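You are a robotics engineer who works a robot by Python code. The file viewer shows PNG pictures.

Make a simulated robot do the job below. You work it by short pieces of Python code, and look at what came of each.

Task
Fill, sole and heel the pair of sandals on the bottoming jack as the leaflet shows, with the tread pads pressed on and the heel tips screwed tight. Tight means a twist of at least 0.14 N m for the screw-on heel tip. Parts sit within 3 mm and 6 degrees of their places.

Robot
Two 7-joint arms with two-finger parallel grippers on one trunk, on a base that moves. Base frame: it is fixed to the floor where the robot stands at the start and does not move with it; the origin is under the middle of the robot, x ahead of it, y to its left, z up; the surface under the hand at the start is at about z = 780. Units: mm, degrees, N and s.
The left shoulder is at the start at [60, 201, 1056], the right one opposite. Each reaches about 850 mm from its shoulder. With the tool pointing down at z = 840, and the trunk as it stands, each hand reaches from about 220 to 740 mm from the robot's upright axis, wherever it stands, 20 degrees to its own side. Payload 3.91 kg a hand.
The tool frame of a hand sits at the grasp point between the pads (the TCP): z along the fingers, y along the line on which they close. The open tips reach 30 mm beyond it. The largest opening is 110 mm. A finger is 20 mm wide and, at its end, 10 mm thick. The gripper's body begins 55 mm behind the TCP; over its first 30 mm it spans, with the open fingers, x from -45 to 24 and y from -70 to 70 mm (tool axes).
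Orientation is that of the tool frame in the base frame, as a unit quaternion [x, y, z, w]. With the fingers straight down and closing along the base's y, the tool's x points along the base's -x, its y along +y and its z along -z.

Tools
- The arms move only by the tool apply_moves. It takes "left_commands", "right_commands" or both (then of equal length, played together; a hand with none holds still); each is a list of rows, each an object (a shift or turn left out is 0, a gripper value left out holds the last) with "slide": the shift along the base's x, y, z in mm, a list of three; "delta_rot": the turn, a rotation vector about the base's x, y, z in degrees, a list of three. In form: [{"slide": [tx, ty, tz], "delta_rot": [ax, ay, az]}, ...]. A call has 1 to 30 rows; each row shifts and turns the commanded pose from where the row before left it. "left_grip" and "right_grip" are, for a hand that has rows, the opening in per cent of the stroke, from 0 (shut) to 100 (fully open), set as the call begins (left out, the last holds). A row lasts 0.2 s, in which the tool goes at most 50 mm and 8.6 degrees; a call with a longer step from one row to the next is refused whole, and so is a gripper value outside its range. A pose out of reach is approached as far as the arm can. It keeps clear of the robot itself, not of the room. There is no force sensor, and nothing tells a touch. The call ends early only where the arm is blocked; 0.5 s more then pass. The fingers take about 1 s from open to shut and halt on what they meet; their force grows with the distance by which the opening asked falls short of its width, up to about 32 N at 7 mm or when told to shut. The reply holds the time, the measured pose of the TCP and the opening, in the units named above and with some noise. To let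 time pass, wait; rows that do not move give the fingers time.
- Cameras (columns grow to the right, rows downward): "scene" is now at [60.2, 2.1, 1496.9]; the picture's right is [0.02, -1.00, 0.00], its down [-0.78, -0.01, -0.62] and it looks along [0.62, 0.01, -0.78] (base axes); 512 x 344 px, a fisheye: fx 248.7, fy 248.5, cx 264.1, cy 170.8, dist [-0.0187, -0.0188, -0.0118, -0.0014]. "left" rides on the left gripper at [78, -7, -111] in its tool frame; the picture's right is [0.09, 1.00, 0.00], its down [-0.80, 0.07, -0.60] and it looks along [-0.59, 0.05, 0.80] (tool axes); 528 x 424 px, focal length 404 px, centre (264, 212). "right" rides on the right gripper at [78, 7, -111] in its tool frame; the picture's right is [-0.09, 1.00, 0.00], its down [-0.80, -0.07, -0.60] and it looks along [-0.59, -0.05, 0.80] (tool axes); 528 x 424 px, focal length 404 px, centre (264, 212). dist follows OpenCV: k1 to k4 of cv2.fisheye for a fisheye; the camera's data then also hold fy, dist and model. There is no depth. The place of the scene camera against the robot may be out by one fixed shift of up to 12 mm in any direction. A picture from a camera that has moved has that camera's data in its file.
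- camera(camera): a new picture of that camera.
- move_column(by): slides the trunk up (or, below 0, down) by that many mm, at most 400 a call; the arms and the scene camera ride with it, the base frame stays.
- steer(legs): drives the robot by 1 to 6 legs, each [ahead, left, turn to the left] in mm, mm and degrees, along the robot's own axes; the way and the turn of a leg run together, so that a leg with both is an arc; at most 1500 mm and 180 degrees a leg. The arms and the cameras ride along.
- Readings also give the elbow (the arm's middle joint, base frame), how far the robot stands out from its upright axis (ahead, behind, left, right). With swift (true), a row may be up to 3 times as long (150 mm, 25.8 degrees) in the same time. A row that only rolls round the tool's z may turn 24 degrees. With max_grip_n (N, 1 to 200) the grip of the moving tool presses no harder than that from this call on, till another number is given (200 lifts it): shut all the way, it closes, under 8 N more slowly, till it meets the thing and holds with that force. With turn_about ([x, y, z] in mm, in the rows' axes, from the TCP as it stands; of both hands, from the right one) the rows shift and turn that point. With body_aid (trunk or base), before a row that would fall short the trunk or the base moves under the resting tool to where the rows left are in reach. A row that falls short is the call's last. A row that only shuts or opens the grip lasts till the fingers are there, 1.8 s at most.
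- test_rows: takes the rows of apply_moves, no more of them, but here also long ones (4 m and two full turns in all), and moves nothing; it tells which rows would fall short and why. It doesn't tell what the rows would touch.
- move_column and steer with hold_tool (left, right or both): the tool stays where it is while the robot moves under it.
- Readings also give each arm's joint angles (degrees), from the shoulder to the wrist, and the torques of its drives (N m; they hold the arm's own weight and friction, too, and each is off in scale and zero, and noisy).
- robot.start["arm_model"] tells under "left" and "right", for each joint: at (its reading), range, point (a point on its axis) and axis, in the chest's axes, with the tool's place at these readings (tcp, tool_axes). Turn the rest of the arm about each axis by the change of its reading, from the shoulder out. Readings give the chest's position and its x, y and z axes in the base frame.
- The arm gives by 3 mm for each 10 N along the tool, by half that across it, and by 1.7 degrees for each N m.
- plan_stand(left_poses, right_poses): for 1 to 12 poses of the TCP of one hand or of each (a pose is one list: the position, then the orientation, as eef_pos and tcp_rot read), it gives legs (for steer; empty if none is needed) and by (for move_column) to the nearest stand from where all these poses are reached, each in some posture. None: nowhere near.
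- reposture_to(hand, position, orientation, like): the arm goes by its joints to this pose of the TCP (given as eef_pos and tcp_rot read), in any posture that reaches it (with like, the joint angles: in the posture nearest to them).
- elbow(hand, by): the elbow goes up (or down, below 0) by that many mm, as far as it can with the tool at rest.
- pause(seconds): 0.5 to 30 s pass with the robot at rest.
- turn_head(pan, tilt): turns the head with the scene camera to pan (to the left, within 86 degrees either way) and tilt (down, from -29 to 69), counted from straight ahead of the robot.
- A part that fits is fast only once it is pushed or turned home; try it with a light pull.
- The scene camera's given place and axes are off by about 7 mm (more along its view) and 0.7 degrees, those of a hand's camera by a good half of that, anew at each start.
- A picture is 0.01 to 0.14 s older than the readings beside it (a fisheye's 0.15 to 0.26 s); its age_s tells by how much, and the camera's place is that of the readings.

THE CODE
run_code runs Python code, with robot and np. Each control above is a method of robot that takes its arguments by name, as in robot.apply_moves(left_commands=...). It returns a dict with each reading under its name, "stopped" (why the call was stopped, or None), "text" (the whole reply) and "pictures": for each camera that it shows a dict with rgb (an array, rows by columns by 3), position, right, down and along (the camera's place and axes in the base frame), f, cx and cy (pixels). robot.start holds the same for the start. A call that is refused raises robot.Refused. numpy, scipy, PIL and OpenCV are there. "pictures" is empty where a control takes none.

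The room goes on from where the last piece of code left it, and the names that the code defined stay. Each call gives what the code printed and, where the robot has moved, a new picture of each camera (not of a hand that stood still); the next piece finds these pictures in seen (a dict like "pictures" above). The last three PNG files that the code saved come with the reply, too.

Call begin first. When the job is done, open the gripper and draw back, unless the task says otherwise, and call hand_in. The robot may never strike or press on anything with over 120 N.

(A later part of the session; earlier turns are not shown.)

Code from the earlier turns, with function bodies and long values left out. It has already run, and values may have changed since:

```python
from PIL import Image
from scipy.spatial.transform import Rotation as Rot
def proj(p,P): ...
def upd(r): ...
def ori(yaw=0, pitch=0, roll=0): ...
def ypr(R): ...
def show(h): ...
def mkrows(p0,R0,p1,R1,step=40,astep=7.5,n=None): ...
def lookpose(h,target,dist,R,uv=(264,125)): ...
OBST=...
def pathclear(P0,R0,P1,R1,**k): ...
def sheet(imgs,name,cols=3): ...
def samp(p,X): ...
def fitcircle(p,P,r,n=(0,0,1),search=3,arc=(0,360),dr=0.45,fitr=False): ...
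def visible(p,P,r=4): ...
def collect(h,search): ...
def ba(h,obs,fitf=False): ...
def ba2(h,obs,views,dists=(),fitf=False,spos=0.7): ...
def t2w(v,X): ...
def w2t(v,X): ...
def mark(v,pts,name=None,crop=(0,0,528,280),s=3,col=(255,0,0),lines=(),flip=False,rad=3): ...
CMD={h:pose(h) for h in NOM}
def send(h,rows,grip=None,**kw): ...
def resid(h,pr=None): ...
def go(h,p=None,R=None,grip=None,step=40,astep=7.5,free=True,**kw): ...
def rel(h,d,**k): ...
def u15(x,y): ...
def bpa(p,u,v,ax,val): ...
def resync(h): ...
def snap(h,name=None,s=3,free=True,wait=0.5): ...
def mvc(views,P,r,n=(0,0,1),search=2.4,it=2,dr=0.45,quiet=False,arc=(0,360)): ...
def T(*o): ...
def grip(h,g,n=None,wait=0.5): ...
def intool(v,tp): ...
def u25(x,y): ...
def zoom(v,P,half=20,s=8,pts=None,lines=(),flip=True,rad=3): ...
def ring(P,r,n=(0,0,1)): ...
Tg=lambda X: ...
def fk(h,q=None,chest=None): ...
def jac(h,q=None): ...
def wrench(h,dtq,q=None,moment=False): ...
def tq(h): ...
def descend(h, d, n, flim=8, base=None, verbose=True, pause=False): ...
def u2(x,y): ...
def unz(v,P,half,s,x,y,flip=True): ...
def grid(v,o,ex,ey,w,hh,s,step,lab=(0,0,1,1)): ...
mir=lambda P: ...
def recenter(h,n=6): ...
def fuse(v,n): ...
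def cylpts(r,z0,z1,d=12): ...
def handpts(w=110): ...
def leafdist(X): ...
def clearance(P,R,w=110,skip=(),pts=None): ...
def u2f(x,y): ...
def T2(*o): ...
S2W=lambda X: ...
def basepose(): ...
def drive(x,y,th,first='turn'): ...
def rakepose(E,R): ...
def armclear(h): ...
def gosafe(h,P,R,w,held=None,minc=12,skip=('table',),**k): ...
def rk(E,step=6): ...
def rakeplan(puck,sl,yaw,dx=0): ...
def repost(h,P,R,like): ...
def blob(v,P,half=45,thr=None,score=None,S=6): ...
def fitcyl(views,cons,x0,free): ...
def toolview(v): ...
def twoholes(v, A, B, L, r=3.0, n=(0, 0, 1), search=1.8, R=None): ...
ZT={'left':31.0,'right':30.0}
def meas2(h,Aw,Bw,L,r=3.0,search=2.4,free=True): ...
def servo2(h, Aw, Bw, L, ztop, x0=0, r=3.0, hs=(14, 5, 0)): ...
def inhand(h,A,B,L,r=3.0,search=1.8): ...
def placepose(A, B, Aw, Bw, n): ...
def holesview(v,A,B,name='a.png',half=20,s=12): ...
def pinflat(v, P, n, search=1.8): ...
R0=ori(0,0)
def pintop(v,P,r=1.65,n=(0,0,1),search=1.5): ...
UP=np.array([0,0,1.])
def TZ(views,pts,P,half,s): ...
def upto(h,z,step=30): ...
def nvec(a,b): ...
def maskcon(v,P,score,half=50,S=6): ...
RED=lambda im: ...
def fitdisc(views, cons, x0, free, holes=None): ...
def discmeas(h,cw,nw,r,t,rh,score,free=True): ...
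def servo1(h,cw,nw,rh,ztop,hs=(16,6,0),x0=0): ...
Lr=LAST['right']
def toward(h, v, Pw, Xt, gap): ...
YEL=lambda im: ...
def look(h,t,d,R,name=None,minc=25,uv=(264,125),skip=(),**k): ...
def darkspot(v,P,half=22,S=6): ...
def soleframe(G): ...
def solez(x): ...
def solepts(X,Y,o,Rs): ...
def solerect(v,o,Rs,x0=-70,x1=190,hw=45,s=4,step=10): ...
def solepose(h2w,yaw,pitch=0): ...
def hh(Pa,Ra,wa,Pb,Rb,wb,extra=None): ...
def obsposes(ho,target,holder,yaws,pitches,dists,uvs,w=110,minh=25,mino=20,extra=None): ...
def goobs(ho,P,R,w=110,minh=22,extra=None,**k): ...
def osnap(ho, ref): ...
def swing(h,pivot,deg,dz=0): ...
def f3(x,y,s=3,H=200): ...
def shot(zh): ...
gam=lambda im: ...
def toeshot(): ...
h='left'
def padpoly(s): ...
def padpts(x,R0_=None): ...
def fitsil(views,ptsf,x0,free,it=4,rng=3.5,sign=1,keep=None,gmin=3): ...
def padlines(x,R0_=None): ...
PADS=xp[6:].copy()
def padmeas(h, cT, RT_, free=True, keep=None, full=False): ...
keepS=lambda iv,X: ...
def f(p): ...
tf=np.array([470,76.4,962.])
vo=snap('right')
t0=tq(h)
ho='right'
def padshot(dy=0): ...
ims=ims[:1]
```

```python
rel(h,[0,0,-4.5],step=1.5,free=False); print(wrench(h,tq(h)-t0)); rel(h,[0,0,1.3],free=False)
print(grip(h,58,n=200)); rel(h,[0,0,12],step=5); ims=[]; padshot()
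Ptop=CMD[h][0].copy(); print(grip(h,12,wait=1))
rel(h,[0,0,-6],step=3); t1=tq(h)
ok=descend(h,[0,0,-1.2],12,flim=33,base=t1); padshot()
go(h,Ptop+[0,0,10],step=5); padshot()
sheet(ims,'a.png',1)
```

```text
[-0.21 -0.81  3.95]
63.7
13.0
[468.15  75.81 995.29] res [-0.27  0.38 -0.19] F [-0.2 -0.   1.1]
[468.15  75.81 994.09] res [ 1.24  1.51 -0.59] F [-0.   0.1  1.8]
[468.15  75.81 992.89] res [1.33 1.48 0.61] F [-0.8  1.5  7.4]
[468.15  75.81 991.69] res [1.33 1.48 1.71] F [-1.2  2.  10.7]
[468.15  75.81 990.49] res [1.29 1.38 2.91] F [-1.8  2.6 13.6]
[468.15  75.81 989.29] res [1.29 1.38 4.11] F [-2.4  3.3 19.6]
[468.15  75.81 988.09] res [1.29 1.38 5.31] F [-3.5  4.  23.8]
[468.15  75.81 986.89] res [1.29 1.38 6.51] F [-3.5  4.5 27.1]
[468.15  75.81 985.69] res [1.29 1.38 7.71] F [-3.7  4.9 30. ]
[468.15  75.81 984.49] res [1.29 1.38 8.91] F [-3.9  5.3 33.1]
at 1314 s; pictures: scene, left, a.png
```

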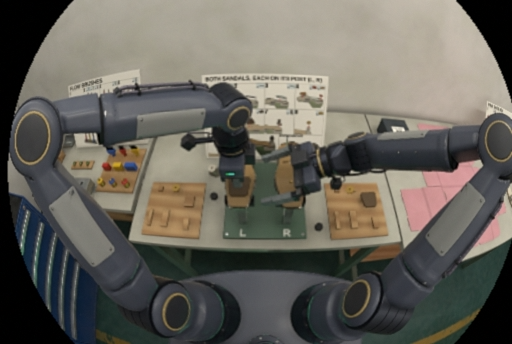

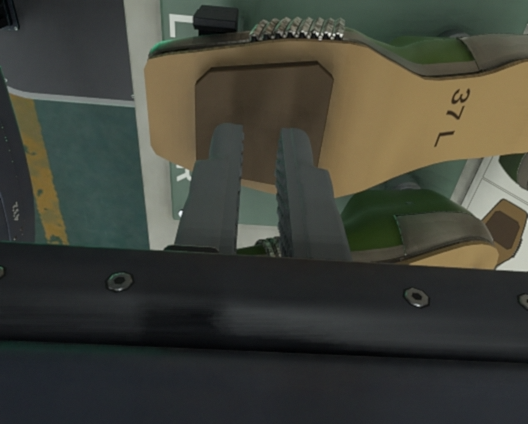

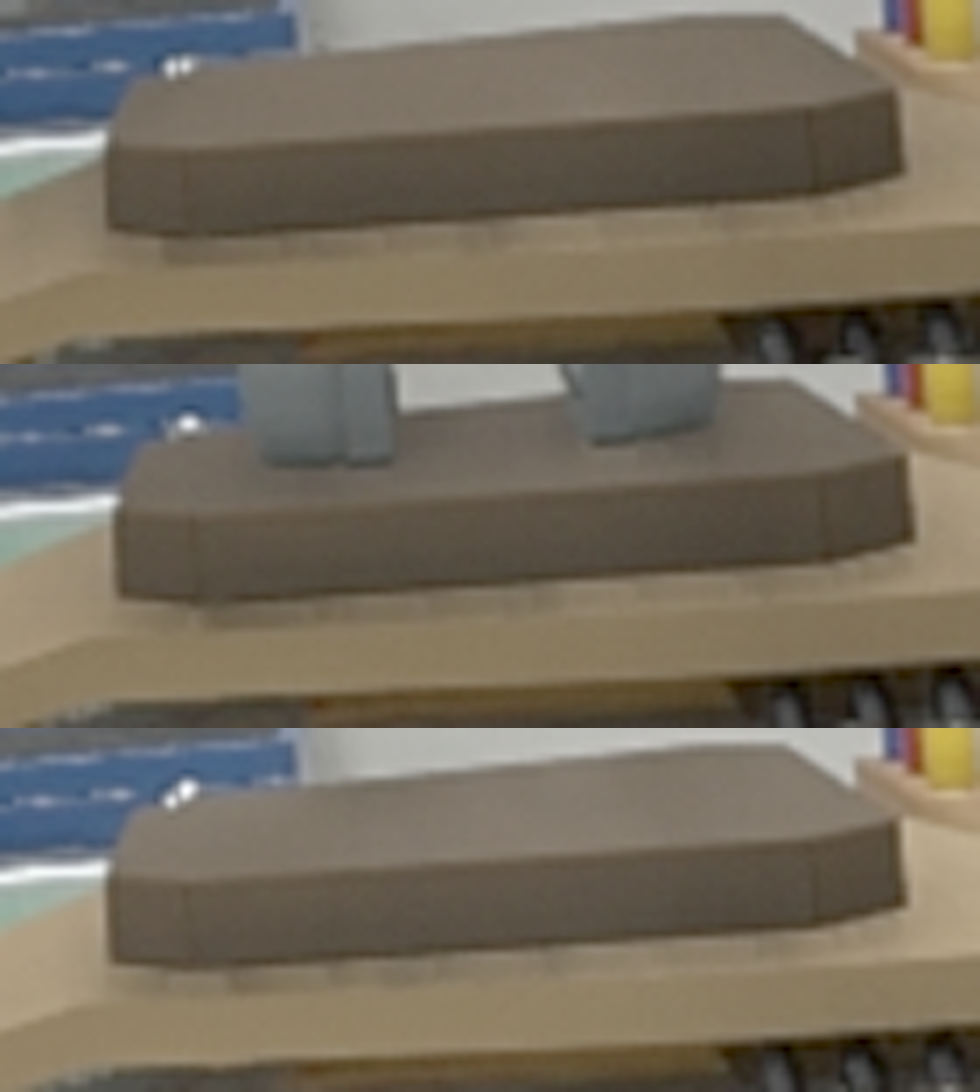

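```python
OBST['lastL']=(410,525,36,118,800,965); OBST['lastR']=(410,525,-96,-14,800,965)
upto('left',1060); go('left',np.array([480,220,1080.]),ori(-90,30),grip=100)
h='right'; ho='left'
rel(h,[0,-40,50]); go(h,np.array([500,-250,1060.]),ori(45,10))
print(recenter(h,8))
pc=np.array([510,-332,803.3])
gosafe(h,np.array([505,-330,950.]),R0,110,grip=80)
w1=look(h,pc,195,R0,minc=10)
w2=look(h,pc,205,ori(-40,0),minc=10)
w3=look(h,pc,205,ori(40,0),minc=10)
Ws=[w1,w2,w3]
sheet([grid(v,(550,-292,803.3),(0,-1,0),(-1,0,0),80,90,6,10,lab=(-292,550,-1,-1)) for v in Ws],'b.png',3)
```

```text
[-0.07  0.12  1.45  0.12 -0.06  0.06]
at 1329 s; pictures: scene, right, left, b.png
```

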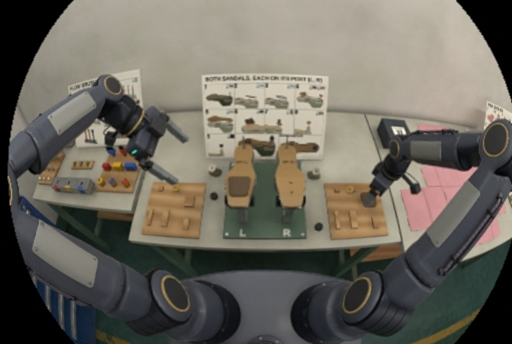

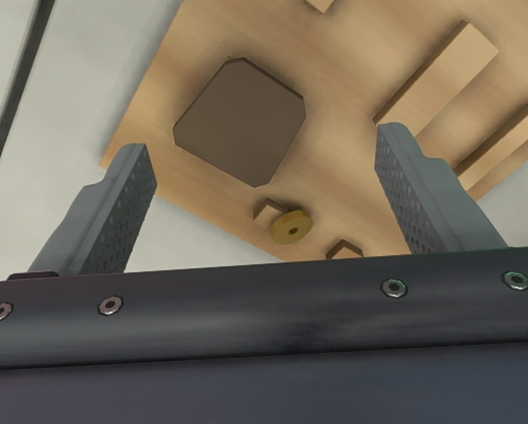

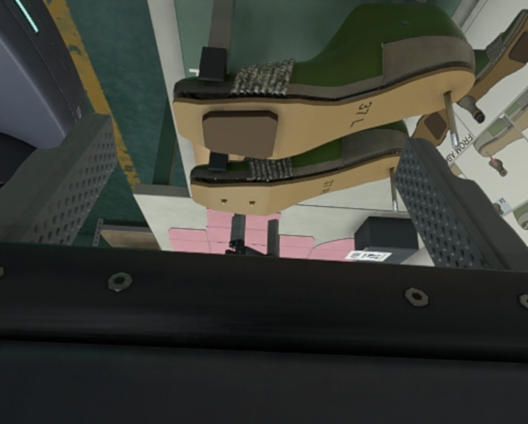

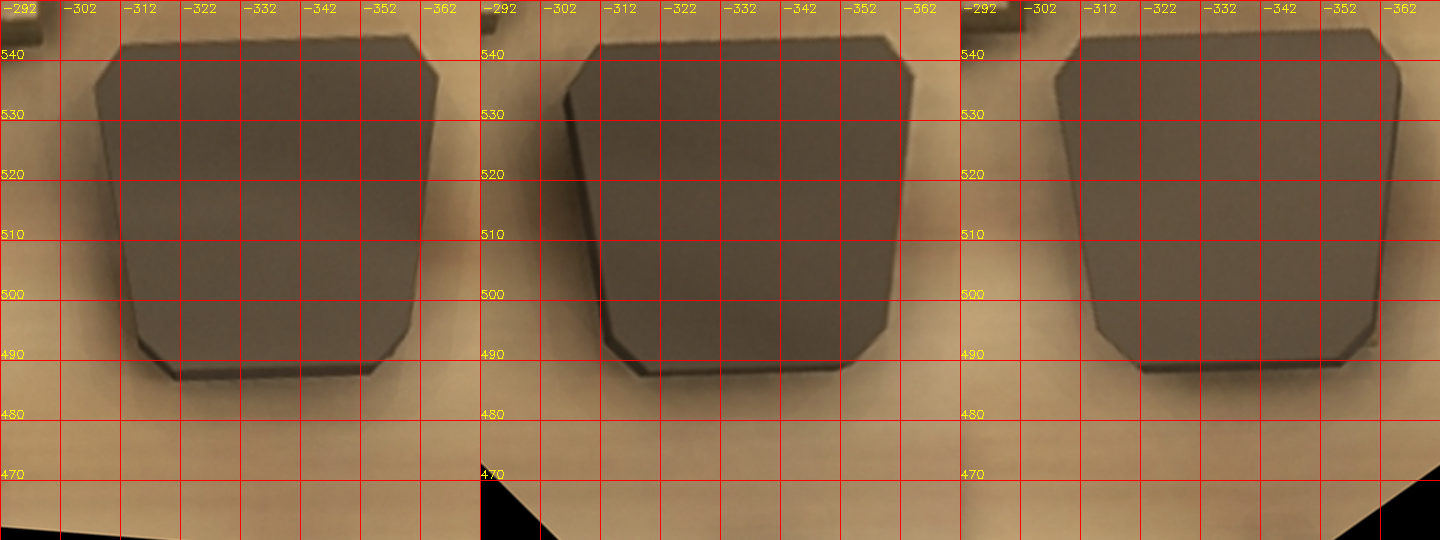

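```python
xq,e,n=fitsil(Ws,padpts,[516.3,-336.8,803.3,1.5,0,0,*PADS],[0,1,2,3,6,7,8,9,10,11,12,13]); print(xq,e,n); print(PADS)
xp,e,n=fitsil(Ws,padpts,[*xq[:6],*PADS],[0,1,2,3]); print(xp[:6],e,n)
Rg=ori(90+xp[3],0); RTp=Rg.inv()*Rot.from_euler('z',xp[3],degrees=True)
gosafe(h,xp[:3]+[0,0,65],Rg,70,grip=61,minc=10); show(h)
cw=xp[:3].copy()
for dz in(18,6):
    P,R=CMD[h]; v,x=padmeas(h,R.inv().apply(cw-P),RTp); cw=P+R.apply(x[:3])
    Rn=Rot.from_euler('z',x[3],degrees=True)*R if abs(x[3])>.3 else R
    go(h,cw-Rn.apply([0,0,ZT[h]-4.0+dz]),Rn,step=8)
P,R=CMD[h]; v,x=padmeas(h,R.inv().apply(cw-P),RTp)
mark(toolview(v),[x[:3]],'a.png',flip=True,s=3,crop=(110,20,420,260),lines=padlines(x,RTp))
```

```text
[ 516.58 -336.82  802.      1.79    0.      0.      5.79   55.12   29.15   20.75   24.3    23.18  -21.51   16.55] 0.24 313
[  6.26  54.7   28.87  20.44  23.77  22.86 -21.21  16.9 ]
[ 516.36 -336.81  802.7     1.81    0.      0.  ] 0.31 307
right pos [ 515.25 -335.32  867.8 ] ypr [92.1   0.19 -0.29] w 67.2 q [32.8, 30.2, 16.4, 108.1, -41.0, 43.4, -80.4]
pad [ 1.37 -0.43 64.4  -0.17  0.    0.  ] 0.08 138
pad [-1.4  -0.12 43.12 -0.24  0.    0.  ] 0.13 150
pad [ 1.11  0.39 32.51 -0.21  0.    0.  ] 0.12 158
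at 1334 s; pictures: scene, right, a.png
```

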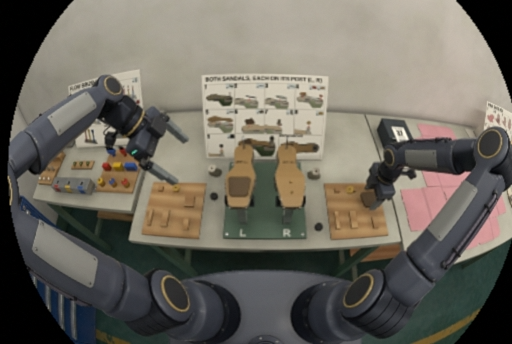

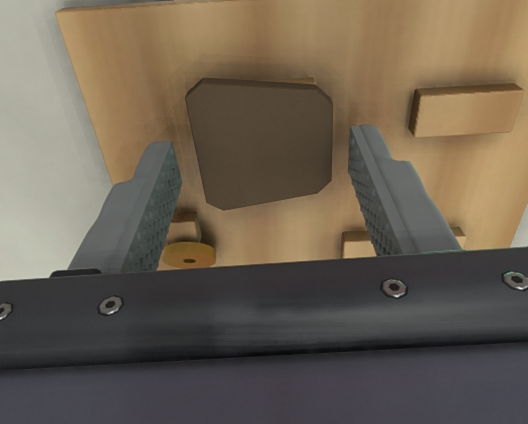

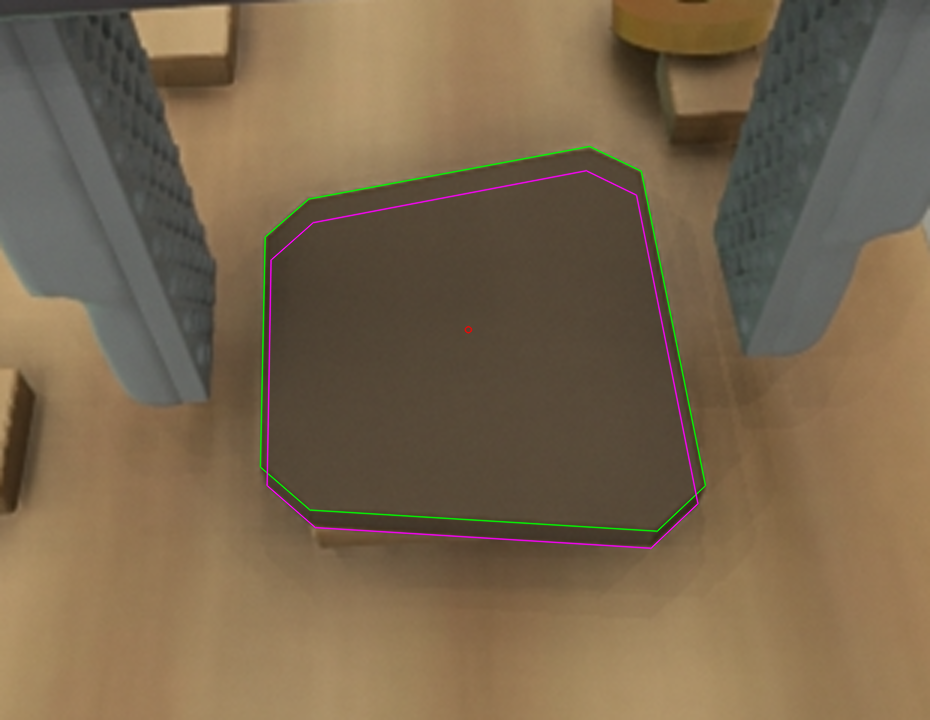

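```python
P,R=CMD[h]; go(h,P+R.apply((x[:3]-[0,0,25.6])*[.5,.7,1]),R,step=4)
v,x=padmeas(h,[0,0,25.6],RTp)
print(grip(h,0,n=7,wait=1.2)); print(grip(h,0,n=20,wait=.6))
rel(h,[0,0,15],step=6)
v,xh=padmeas(h,x[:3],RTp,keep=keepS)
mark(toolview(v),[xh[:3]],'b.png',flip=True,s=3,crop=(110,20,420,260),lines=padlines(xh,RTp))
heldP=padpts(xh,RTp)
upto(h,1040)
Rv=ori(90,55); Pv=np.array([500,-70,1090.])
goobs(h,Pv,Rv,w=55,minh=30)
vh=snap(h); cu_=t2w(vh,xh[:3]+[0,0,6.3])
R=ori(-90,62); print(goobs(ho,lookpose(ho,cu_,215,R,(264,100)),R,extra=heldP,minh=20)); vo=snap(ho)
RWp=vh['tool'][1]*RTp; c0=t2w(vh,xh[:3])
Image.fromarray(gam(grid(vo,c0+RWp.apply([-35,35,-PADS[0]]),RWp.apply([1,0,0]),RWp.apply([0,-1,0]),70,70,12,5,lab=(-35,35,1,-1)))).save('a.png')
```

```text
pad [-0.24 -0.25 25.65 -0.22  0.    0.  ] 0.16 161
55.0
54.8
pad [-0.18 -0.26 25.87 -0.1   0.    0.  ] 0.1 89
49.6
at 1348 s; pictures: scene, right, left, b.png, a.png
```

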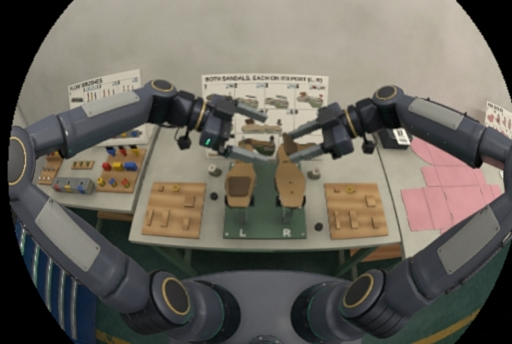

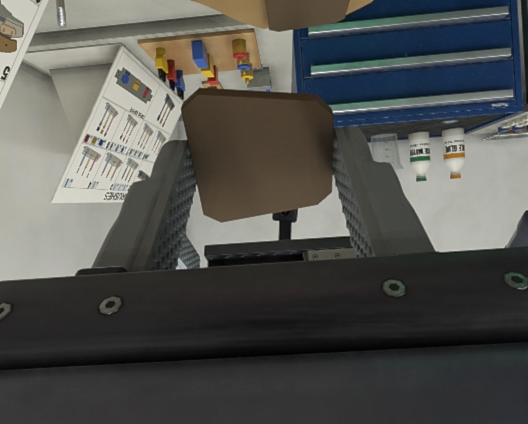

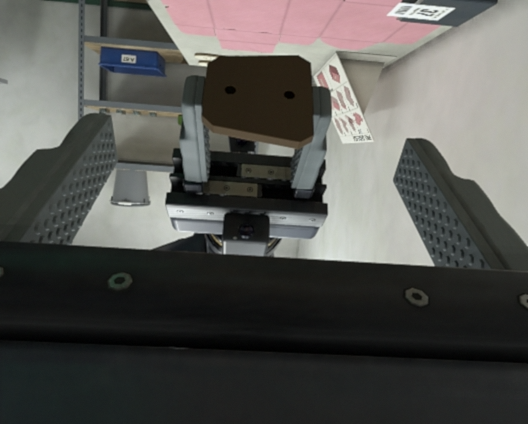

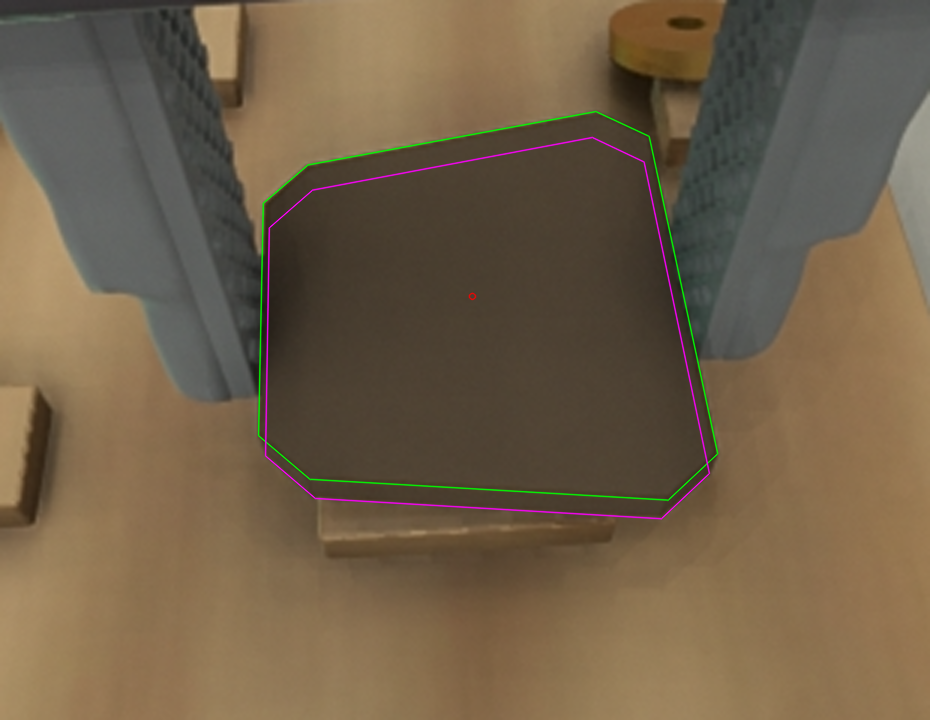

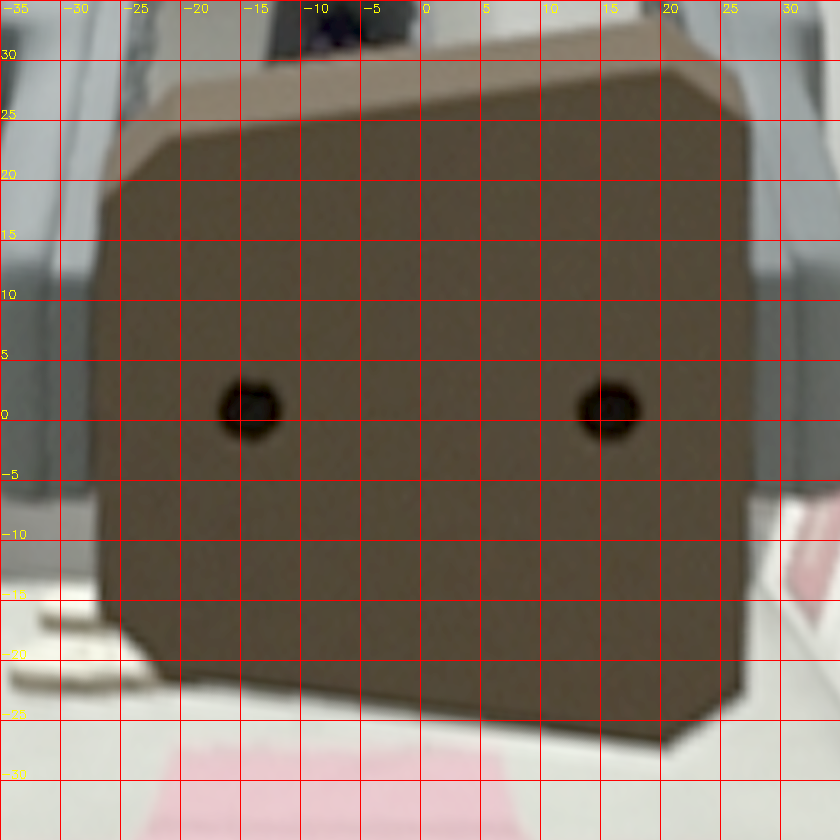

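```python
go(ho,np.array([500,140,1100.]),ori(-90,50))
Rpp=RTp*Rot.from_euler('z',xh[3]*0.5,degrees=True); ch=xh[:3]+[-0.2,0,0.4]
Au=ch+Rpp.apply([-14.5,0,-6.1]); Bu=ch+Rpp.apply([15.5,0,-6.1]); print(Au,Bu)
Lr['f1']=np.array([454.9,-54.6,961.5]); Lr['f2']=np.array([484.9,-54.35,961.5])
Pp,Rp=placepose(Au,Bu,Lr['f1'],Lr['f2'],UP); print(Pp,ypr(Rp))
gosafe(h,Pp+[0,0,50],Rp,55)
go(h,Pp+[0,33,4],Rp,step=12)
v0=snap(h); tv=toolview(v0)
a=twoholes(tv,w2t(v0,Lr['f1']-[0,0,3.7]),w2t(v0,Lr['f2']-[0,0,3.7]),30,3.4,search=2.4); aw=[t2w(v0,x) for x in a[:2]]; print(aw)
pins=[pintop(v0,np.r_[x[:2],961.5],1.5,search=1.2) for x in aw]; print(pins,v0['res'])
sheet([zoom(v0,p[0],half=16,s=14,lines=[ring(p[0],1.5),ring(p[0]-[0,0,1.5],2.5)]) for p in pins],'a.png',2)
```

```text
[-0.39 14.24 32.37] [ -0.36 -15.76  32.37]
[469.14 -54.86 993.87] [90.53 -0.    0.  ]
[array([455.4 , -54.95, 957.36]), array([485.4 , -54.7 , 957.52])]
[(array([455.12, -55.24, 961.5 ]), np.float64(7.643339531387134)), (array([484.8 , -54.88, 961.5 ]), np.float64(8.670117586451648))] [ 0.48  1.13 -0.17 -0.11 -0.31  0.04]
at 1354 s; pictures: scene, right, left, a.png
```

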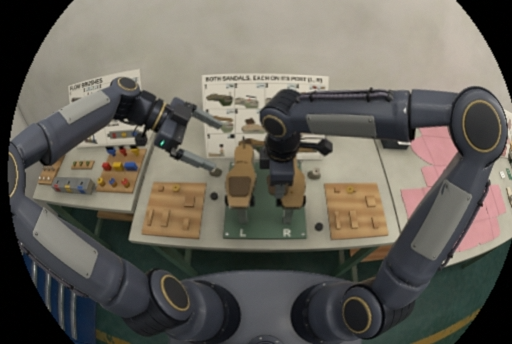

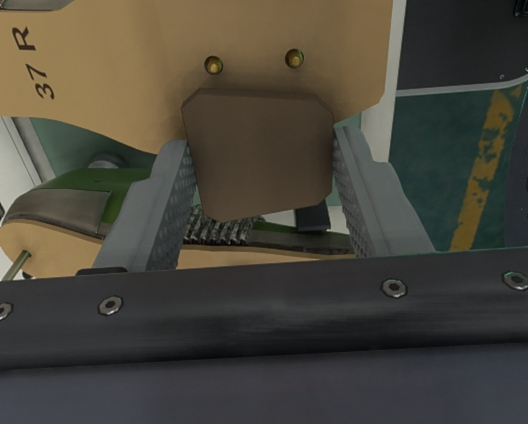

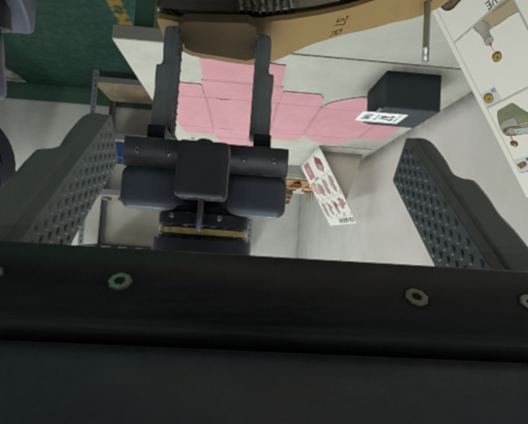

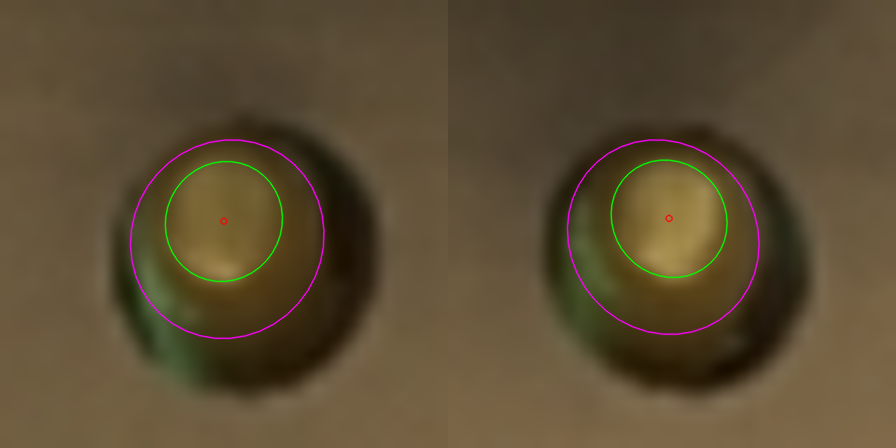

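```python
pm=(pins[0][0]+pins[1][0])/2
P1=toward(h,v0,pm,(Au+Bu)/2,0); print(P1,Pp)
go(h,P1+[0,0,4],step=8); v1=snap(h)
def asplanned(v1,v0):
    tp=(v0['tool'][0]+(v1['cmd'][0]-v0['cmd'][0]),v0['tool'][1])
    tv=toolview(v1); q=dict(tv); q.pop('_f',None); q['position']=tp[0]+tp[1].apply(tv['position'])
    for k in('right','down','along'): q[k]=tp[1].apply(tv[k])
    return q
oS=aw[1].copy(); I=Rot.from_euler('z',.47,degrees=True)
sheet([solerect(x,oS,I,x0=-70,x1=90,hw=50,s=6) for x in(v0,asplanned(v1,v0))],'a.png',2)
tf=np.array([470,-54.5,962.])
R=ori(-90,61); print(goobs(ho,lookpose(ho,tf,225,R,(264,100)),R,extra=heldP,minh=20)); vo=snap(ho)
Image.fromarray(gam(zoom(vo,tf,half=65,s=8,pts=[Lr['f1'],Lr['f2']]))).save('b.png')
```

```text
[468.77 -55.88 993.88] [469.14 -54.86 993.87]
49.0
at 1358 s; pictures: scene, right, left, a.png, b.png
```

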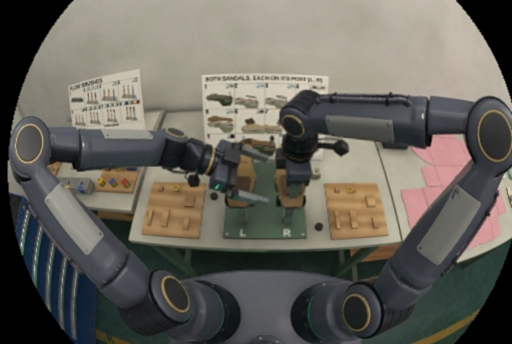

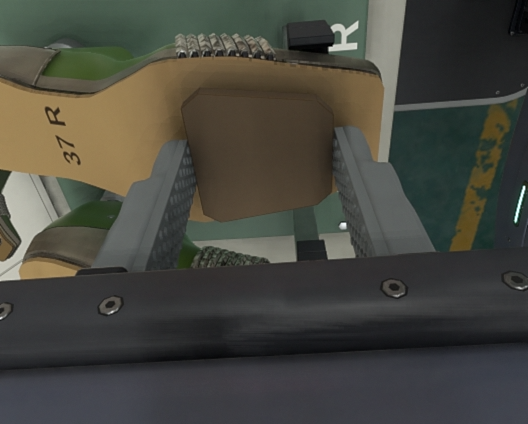

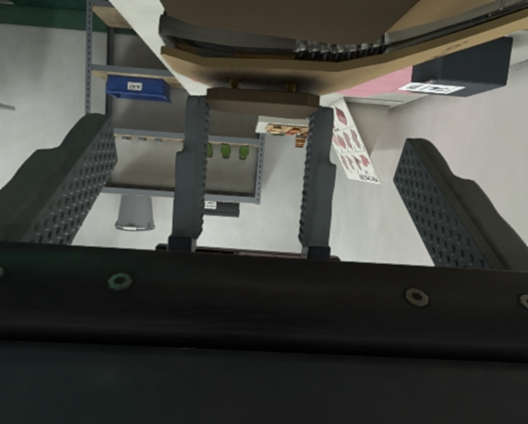

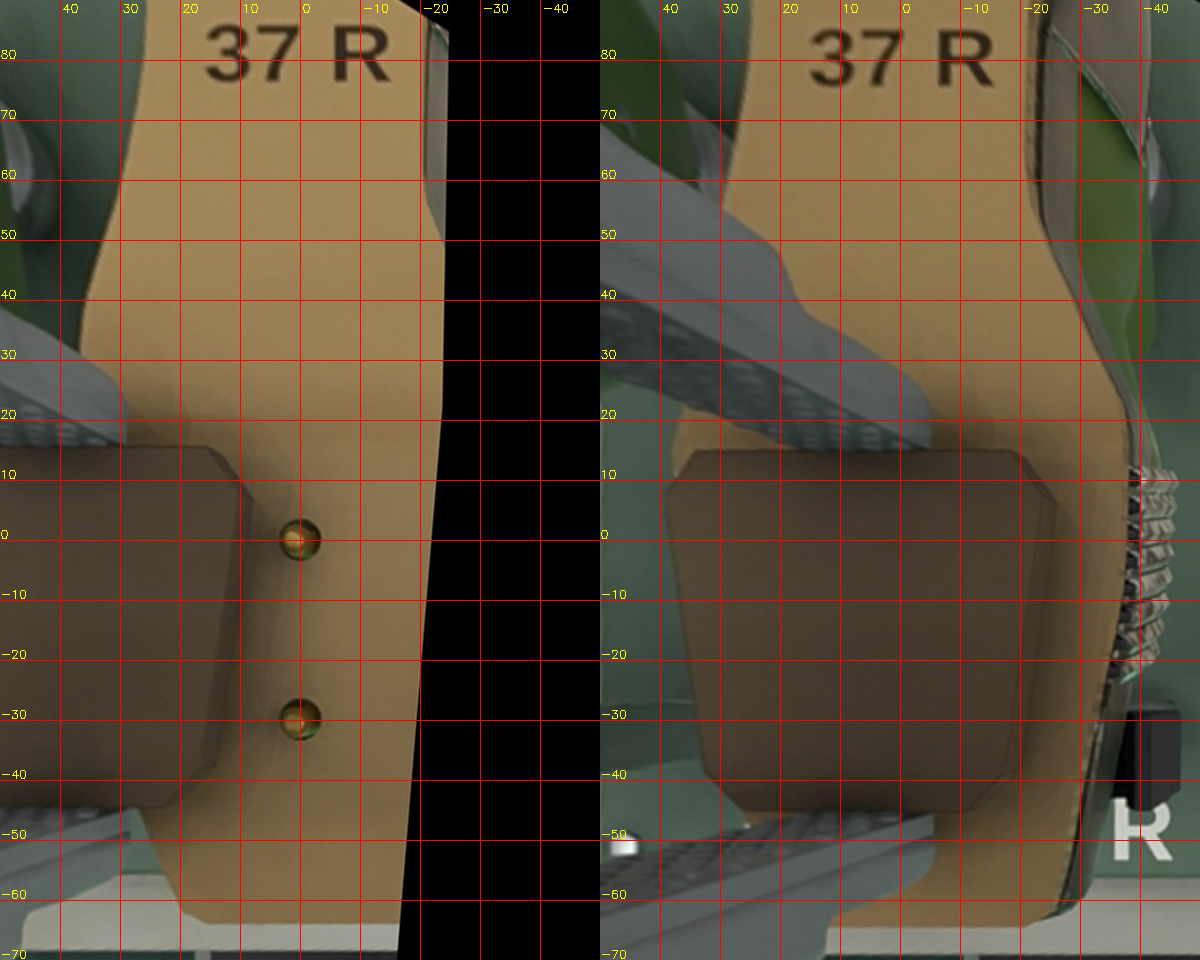

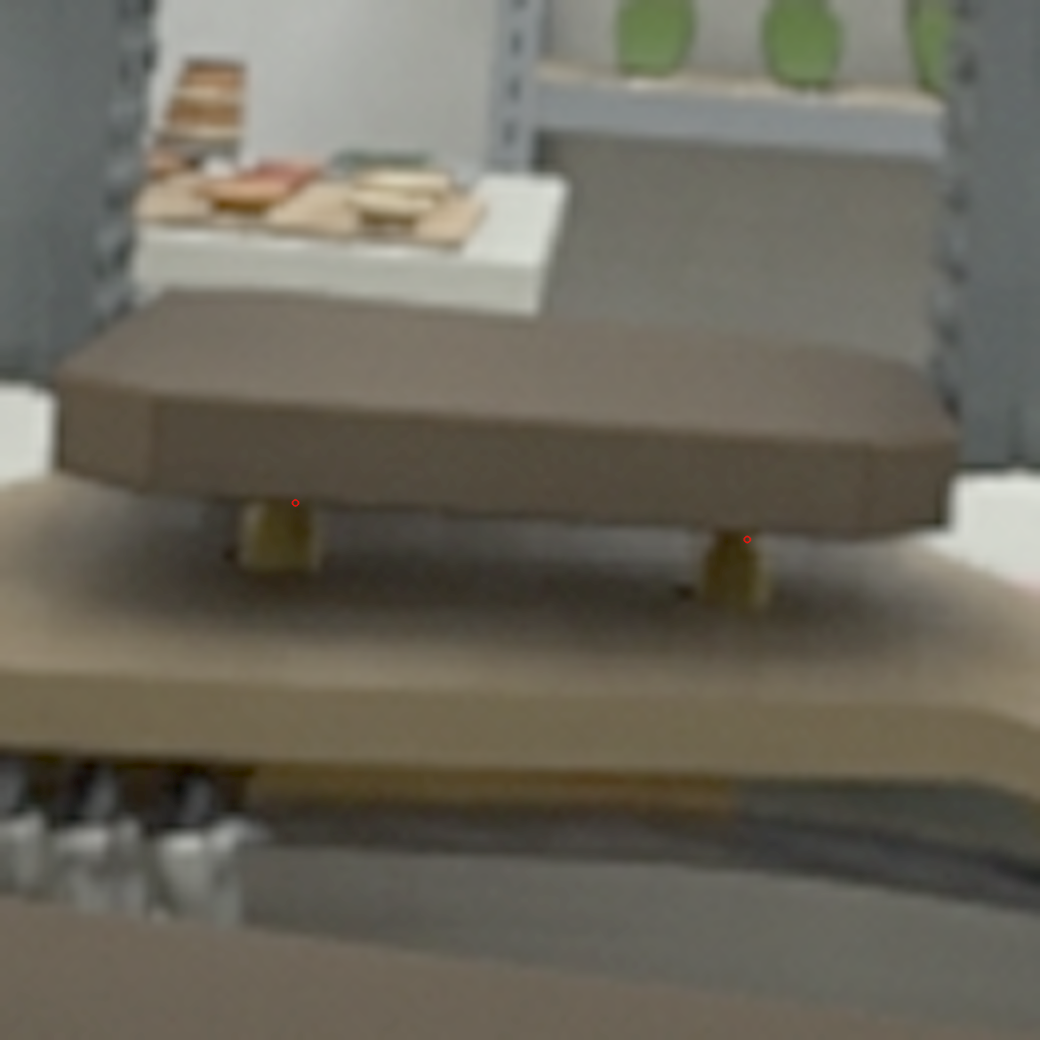

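```python
rel(h,[-0.6,-0.55,-2],step=2); t0=tq(h); ims=[]
def padshot():
    upd(robot.pause(seconds=.5)); q=osnap(ho,vo); u=proj(q,tf)[0].round().astype(int); ims.append(gam(mark(q,[],crop=(u[0]-70,u[1]-32,u[0]+70,u[1]+20),s=7,flip=True)))
ok=descend(h,[0,0,-.7],4,flim=6,base=t0); padshot()
if ok: ok=descend(h,[0,0,-.7],3,flim=6,base=t0); padshot()
if ok: ok=descend(h,[0,0,-.7],4,flim=6,base=t0); padshot()
sheet(ims,'a.png',1)
```

```text
[468.17 -56.43 995.18] res [1.43 2.03 1.52] F [-0.2 -0.1  0.7]
[468.17 -56.43 994.48] res [0.84 1.62 0.32] F [-0.1  0.   0.6]
[468.17 -56.43 993.78] res [0.28 1.29 0.02] F [-0.3 -0.2  0.6]
[468.17 -56.43 993.08] res [0.59 1.82 0.22] F [-0.1 -0.1  0.9]
[468.17 -56.43 992.38] res [0.58 1.5  0.52] F [0.2 1.  0.6]
[468.17 -56.43 991.68] res [0.99 1.45 0.42] F [ 0.7  1.3 -0.1]
[468.17 -56.43 990.98] res [0.95 1.36 1.02] F [-0.5  1.8  2.4]
[468.17 -56.43 990.28] res [1.01 1.23 1.42] F [-0.5  2.1  2.5]
[468.17 -56.43 989.58] res [1.67 1.83 0.32] F [0.1 2.5 2.1]
[468.17 -56.43 988.88] res [2.13 2.19 1.22] F [-0.3  2.5  5.4]
[468.17 -56.43 988.18] res [2.13 2.19 1.92] F [0.3 2.6 4.8]
at 1365 s; pictures: scene, right, a.png
```

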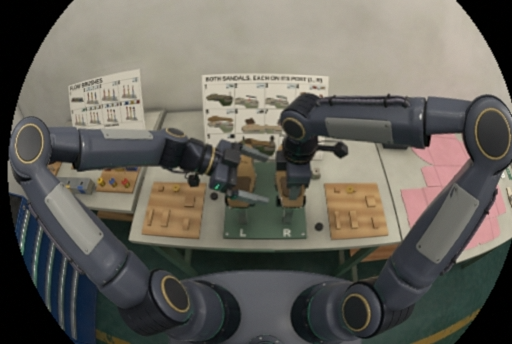

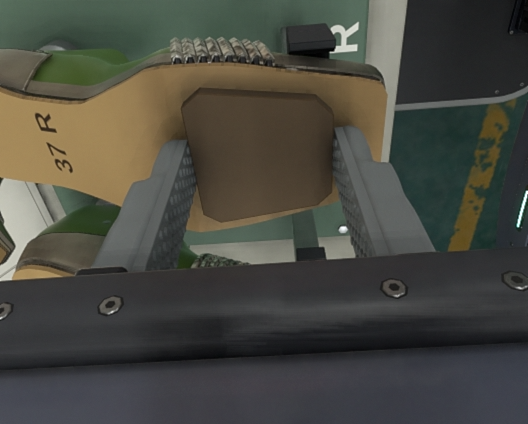

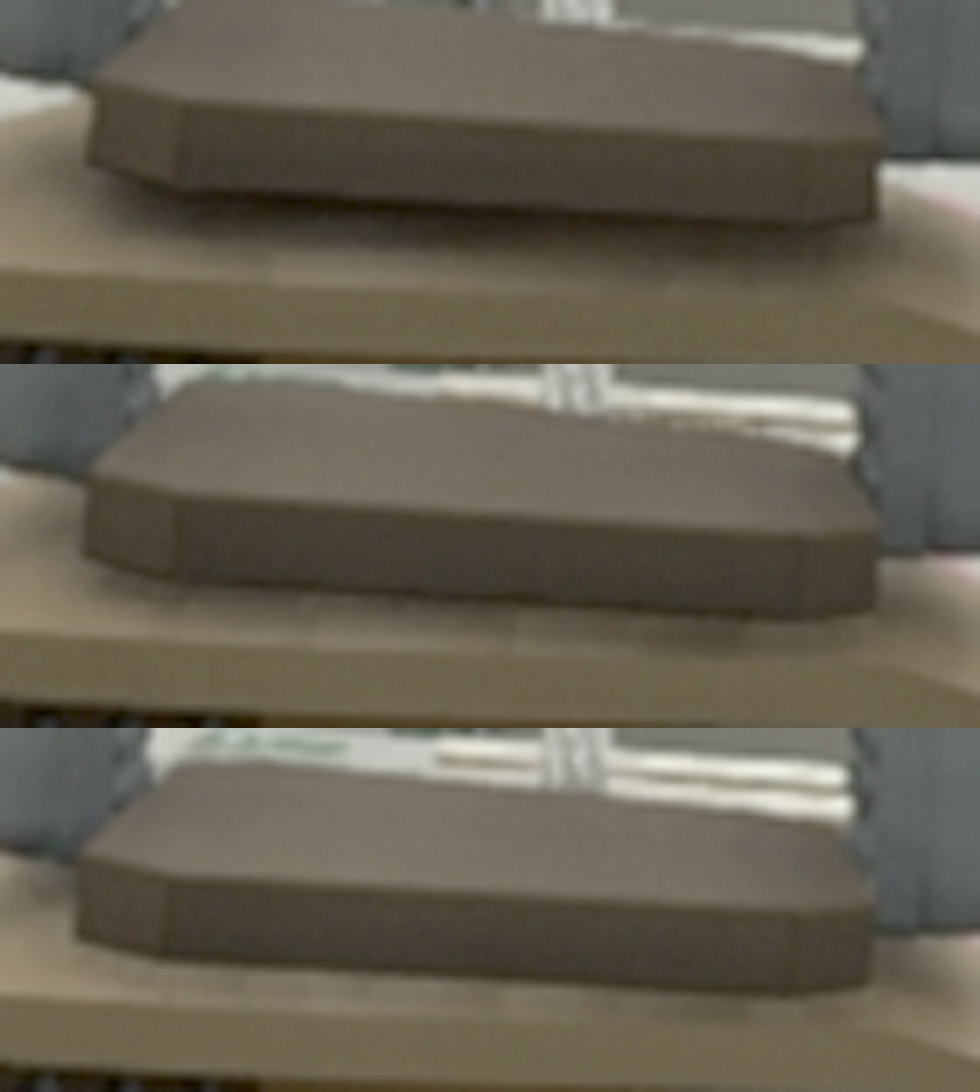

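```python
ims=[]; rel(h,[0.3,0.4,0],free=False)
ok=descend(h,[0,0,-.9],8,flim=21,base=t0); padshot()
go(h,np.r_[CMD[h][0][:2],990.0],step=1.5,free=False)
for k in range(6):
    rel(h,[0,0,0.6],free=False); upd(robot.pause(seconds=.5)); F=wrench(h,tq(h)-t0); print(CMD[h][0],resid(h)[:3],F)
    if F[2]<-5.5: break
padshot()
go(h,np.r_[CMD[h][0][:2],988.0],step=1.5,free=False); print(wrench(h,tq(h)-t0)); padshot()
sheet(ims,'a.png',1)
```

```text
[468.47 -56.03 987.28] res [1.83 1.79 2.72] F [-0.5  2.1  6.9]
[468.47 -56.03 986.38] res [1.83 1.79 3.62] F [-1.1  1.3 10.7]
[468.47 -56.03 985.48] res [1.83 1.79 4.52] F [-1.1  0.9 12.7]
[468.47 -56.03 984.58] res [0.54 1.22 4.22] F [-1.1 -1.9 15.5]
[468.47 -56.03 983.68] res [0.54 1.22 5.12] F [-2.  -0.1 18.4]
[468.47 -56.03 982.78] res [0.54 1.22 6.02] F [-2.6 -0.6 21. ]
[468.47 -56.03 990.6 ] [ 0.65  0.96 -1.7 ] [ 0.59  3.1  -1.4 ]
[468.47 -56.03 991.2 ] [ 0.65  0.96 -2.3 ] [ 0.75  2.93 -1.24]
[468.47 -56.03 991.8 ] [ 0.75  0.92 -2.9 ] [ 0.87  3.47 -3.52]
[468.47 -56.03 992.4 ] [ 0.75  0.92 -3.4 ] [ 0.99  3.36 -3.72]
[468.47 -56.03 993.  ] [ 0.93  0.85 -3.7 ] [ 1.51  3.75 -5.48]
[468.47 -56.03 993.6 ] [ 3.2   0.62 -2.  ] [ 2.92  0.65 -6.31]
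[-0.08  1.23  5.99]
at 1376 s; pictures: scene, a.png
```

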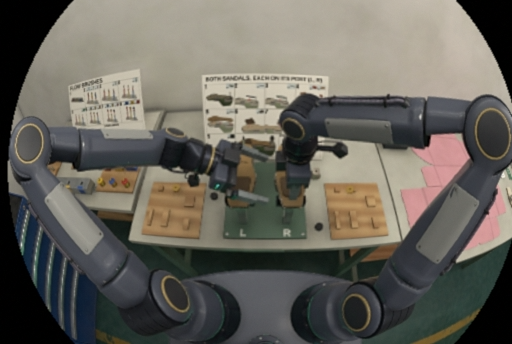

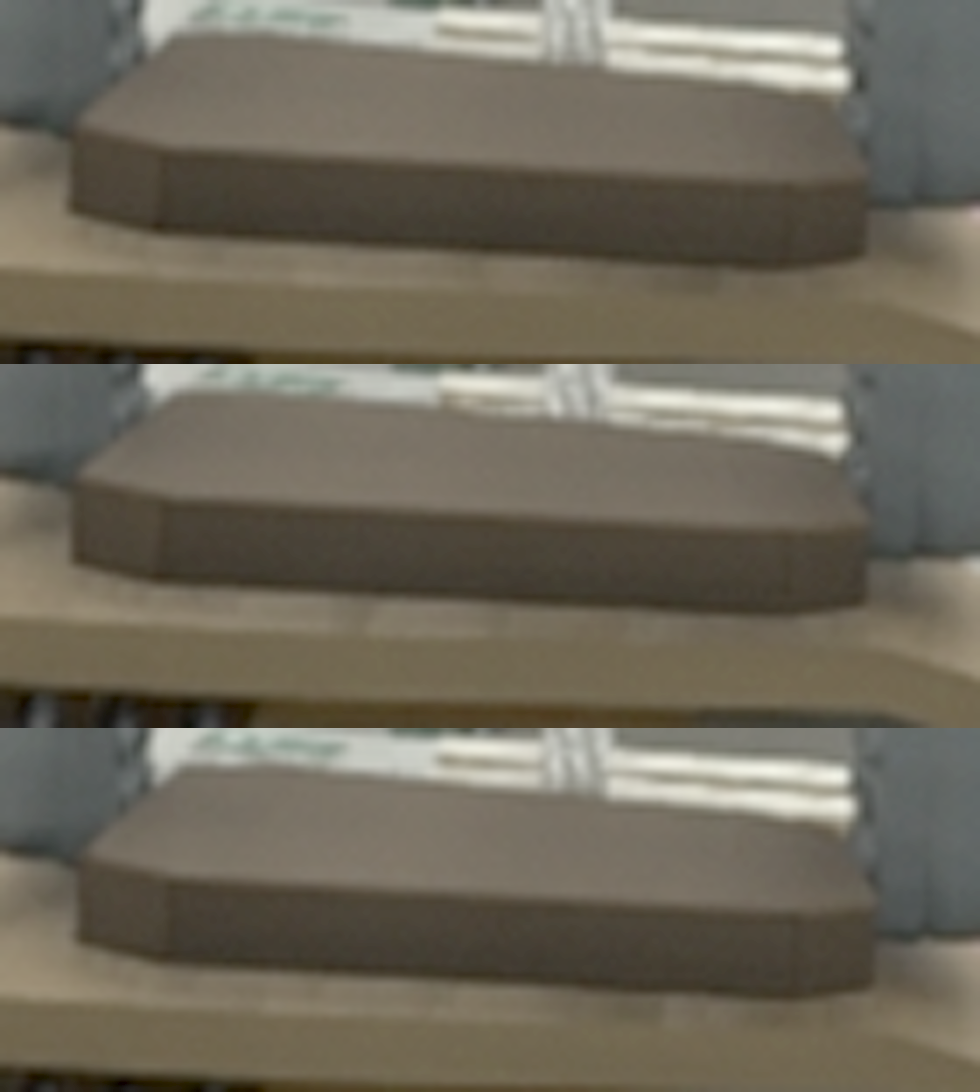

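```python
rel(h,[0,0,1.2],free=False)
print(grip(h,58,n=200)); rel(h,[0,0,12],step=5); ims=[]; padshot()
Ptop=CMD[h][0].copy(); print(grip(h,12,wait=1))
rel(h,[0,0,-6],step=3); t1=tq(h)
ok=descend(h,[0,0,-1.2],13,flim=33,base=t1,verbose=False); print(CMD[h][0],wrench(h,tq(h)-t1))
go(h,Ptop+[0,0,10],step=5); padshot()
sheet(ims,'a.png',1)
upto(h,1060); go(ho,np.array([500,200,1080.]),ori(-60,20)); go(h,np.array([560,-190,1060.]),ori(0,0),grip=80)
go(ho,np.array([560,220,1060.]),R0)
hR=np.array([615,-160,822.])
w1=look(h,hR,215,ori(0,0),minc=10)
Image.fromarray(zoom(w1,hR-[0,0,15],half=70,s=6,pts=[hR])).save('b.png'); show(h)
```

```text
63.7
13.5
[468.47 -56.03 980.8 ] [-3.45 -3.7  34.  ]
Traceback (most recent call last):
  File "code200", line 11, in <module>
    w1=look(h,hR,215,ori(0,0),minc=10)
  File "code145", line 3, in look
    if c[0]<minc: raise RuntimeError('clearance %s at %s'%(c,P))
                  ^^^^^^^^^^^^^^^^^^^^^^^^^^^^^^^^^^^^^^^^^^^^^^
RuntimeError: clearance (0.0, 'wbR') at [ 605.89 -157.82  905.39]
at 1399 s; pictures: scene, right, left, a.png
```

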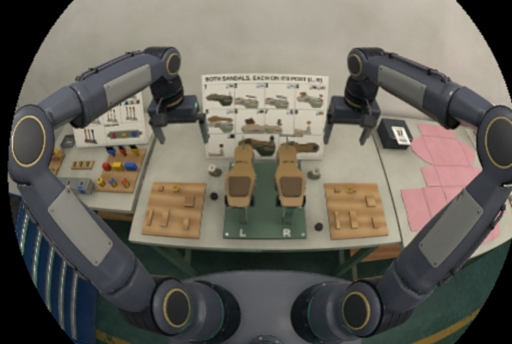

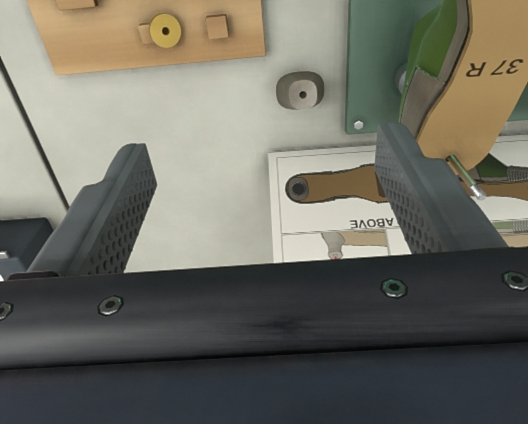

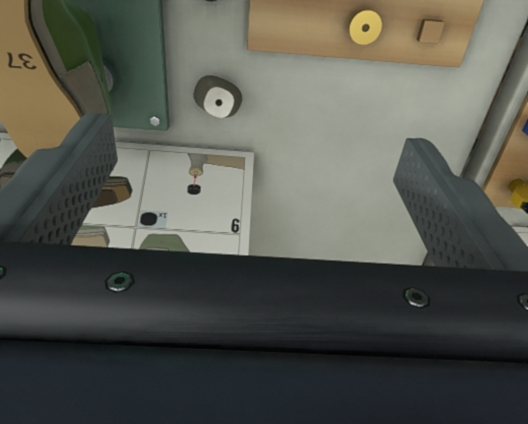

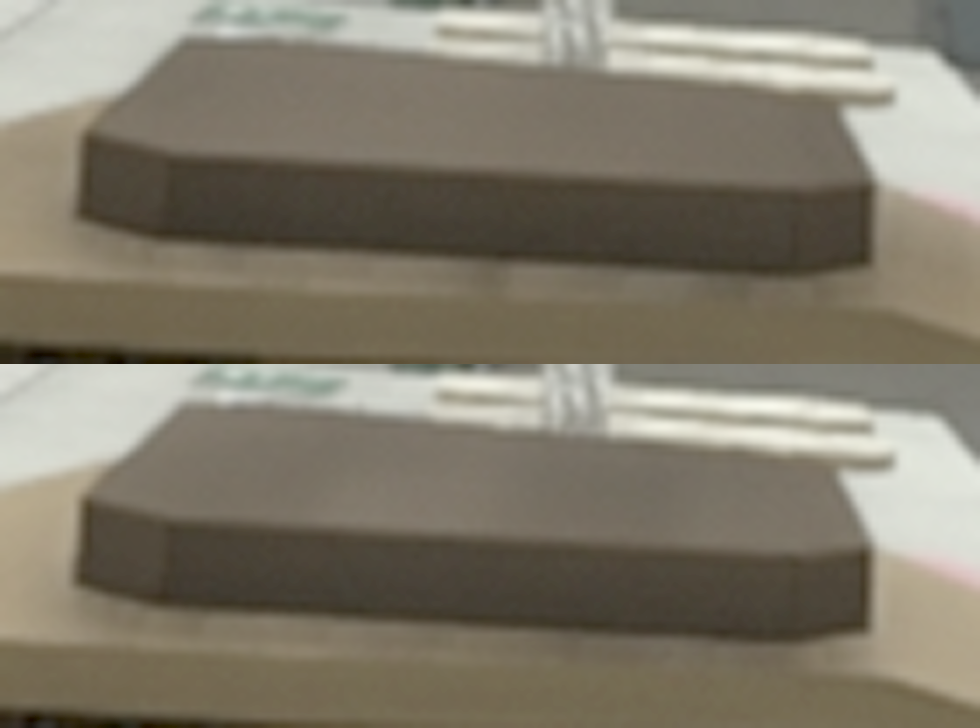

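```python
def look(h,t,d,R,name=None,minc=25,uv=(264,125),skip=(),w=110,**k):
    P=lookpose(h,t,d,R,uv); c=pathclear(*CMD[h],P,R,skip=skip,w=w)
    if c[0]<minc: raise RuntimeError('clearance %s at %s'%(c,P))
    tx=robot.test_rows(**{h+'_commands':mkrows(*CMD[h],P,R,n=1)})['text']
    if 'every row' not in tx: raise RuntimeError(tx)
    go(h,P,R,**k); return snap(h,name)
hm=np.array([615,-160,805.])
for y,p,d,uv in[(0,0,230,(340,100)),(0,15,230,(340,100)),(45,10,220,(264,100)),(45,30,220,(264,100)),(90,10,220,(264,100)),(90,35,220,(264,100)),(90,50,220,(264,100)),(120,25,230,(264,100)),(60,45,220,(264,100))]:
    R=ori(y,p); P=lookpose(h,hm,d,R,uv); print(y,p,P,clearance(P,R,w=80),robot.test_rows(right_commands=mkrows(*CMD[h],P,R,n=1))['text'][:50])
```

```text
0 0 [ 609.78 -199.27  903.86] (47.9, 'heelR') every row is in reach
0 15 [ 584.37 -199.27  899.14] (42.3, 'heelR') every row is in reach
45 10 [ 603.09 -170.02  896.57] (34.5, 'wbR') every row is in reach
45 30 [ 581.6  -191.51  885.74] (38.3, 'heelR') every row is in reach
90 10 [ 613.66 -175.51  896.57] (41.6, 'heelR') every row is in reach
90 35 [ 613.66 -212.76  881.44] (31.7, 'heelR') every row is in reach
90 50 [ 613.66 -230.74  865.18] (29.7, 'heelR') every row is in reach
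120 25 [ 636.48 -200.55  896.4 ] (47.3, 'heelR') every row is in reach
60 45 [ 581.23 -215.82  871.11] (36.5, 'heelR') every row is in reach
at 1399 s; pictures: scene
```

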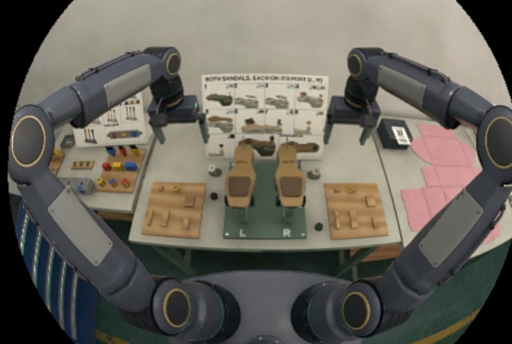

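```python
go(h,np.array([590,-210,980.]),R0,grip=72)
HV=[]
for y,p,d,uv in[(0,0,230,(340,100)),(45,10,220,(264,100)),(90,0,220,(264,70)),(90,48,220,(264,100)),(120,25,230,(264,100))]:
    HV.append(look(h,hm,d,ori(y,p),uv=uv,w=80,minc=15))
sheet([zoom(v,hm,half=65,s=4,pts=[hR]) for v in HV],'a.png',3)
```

```text
at 1411 s; pictures: scene, right, a.png
```

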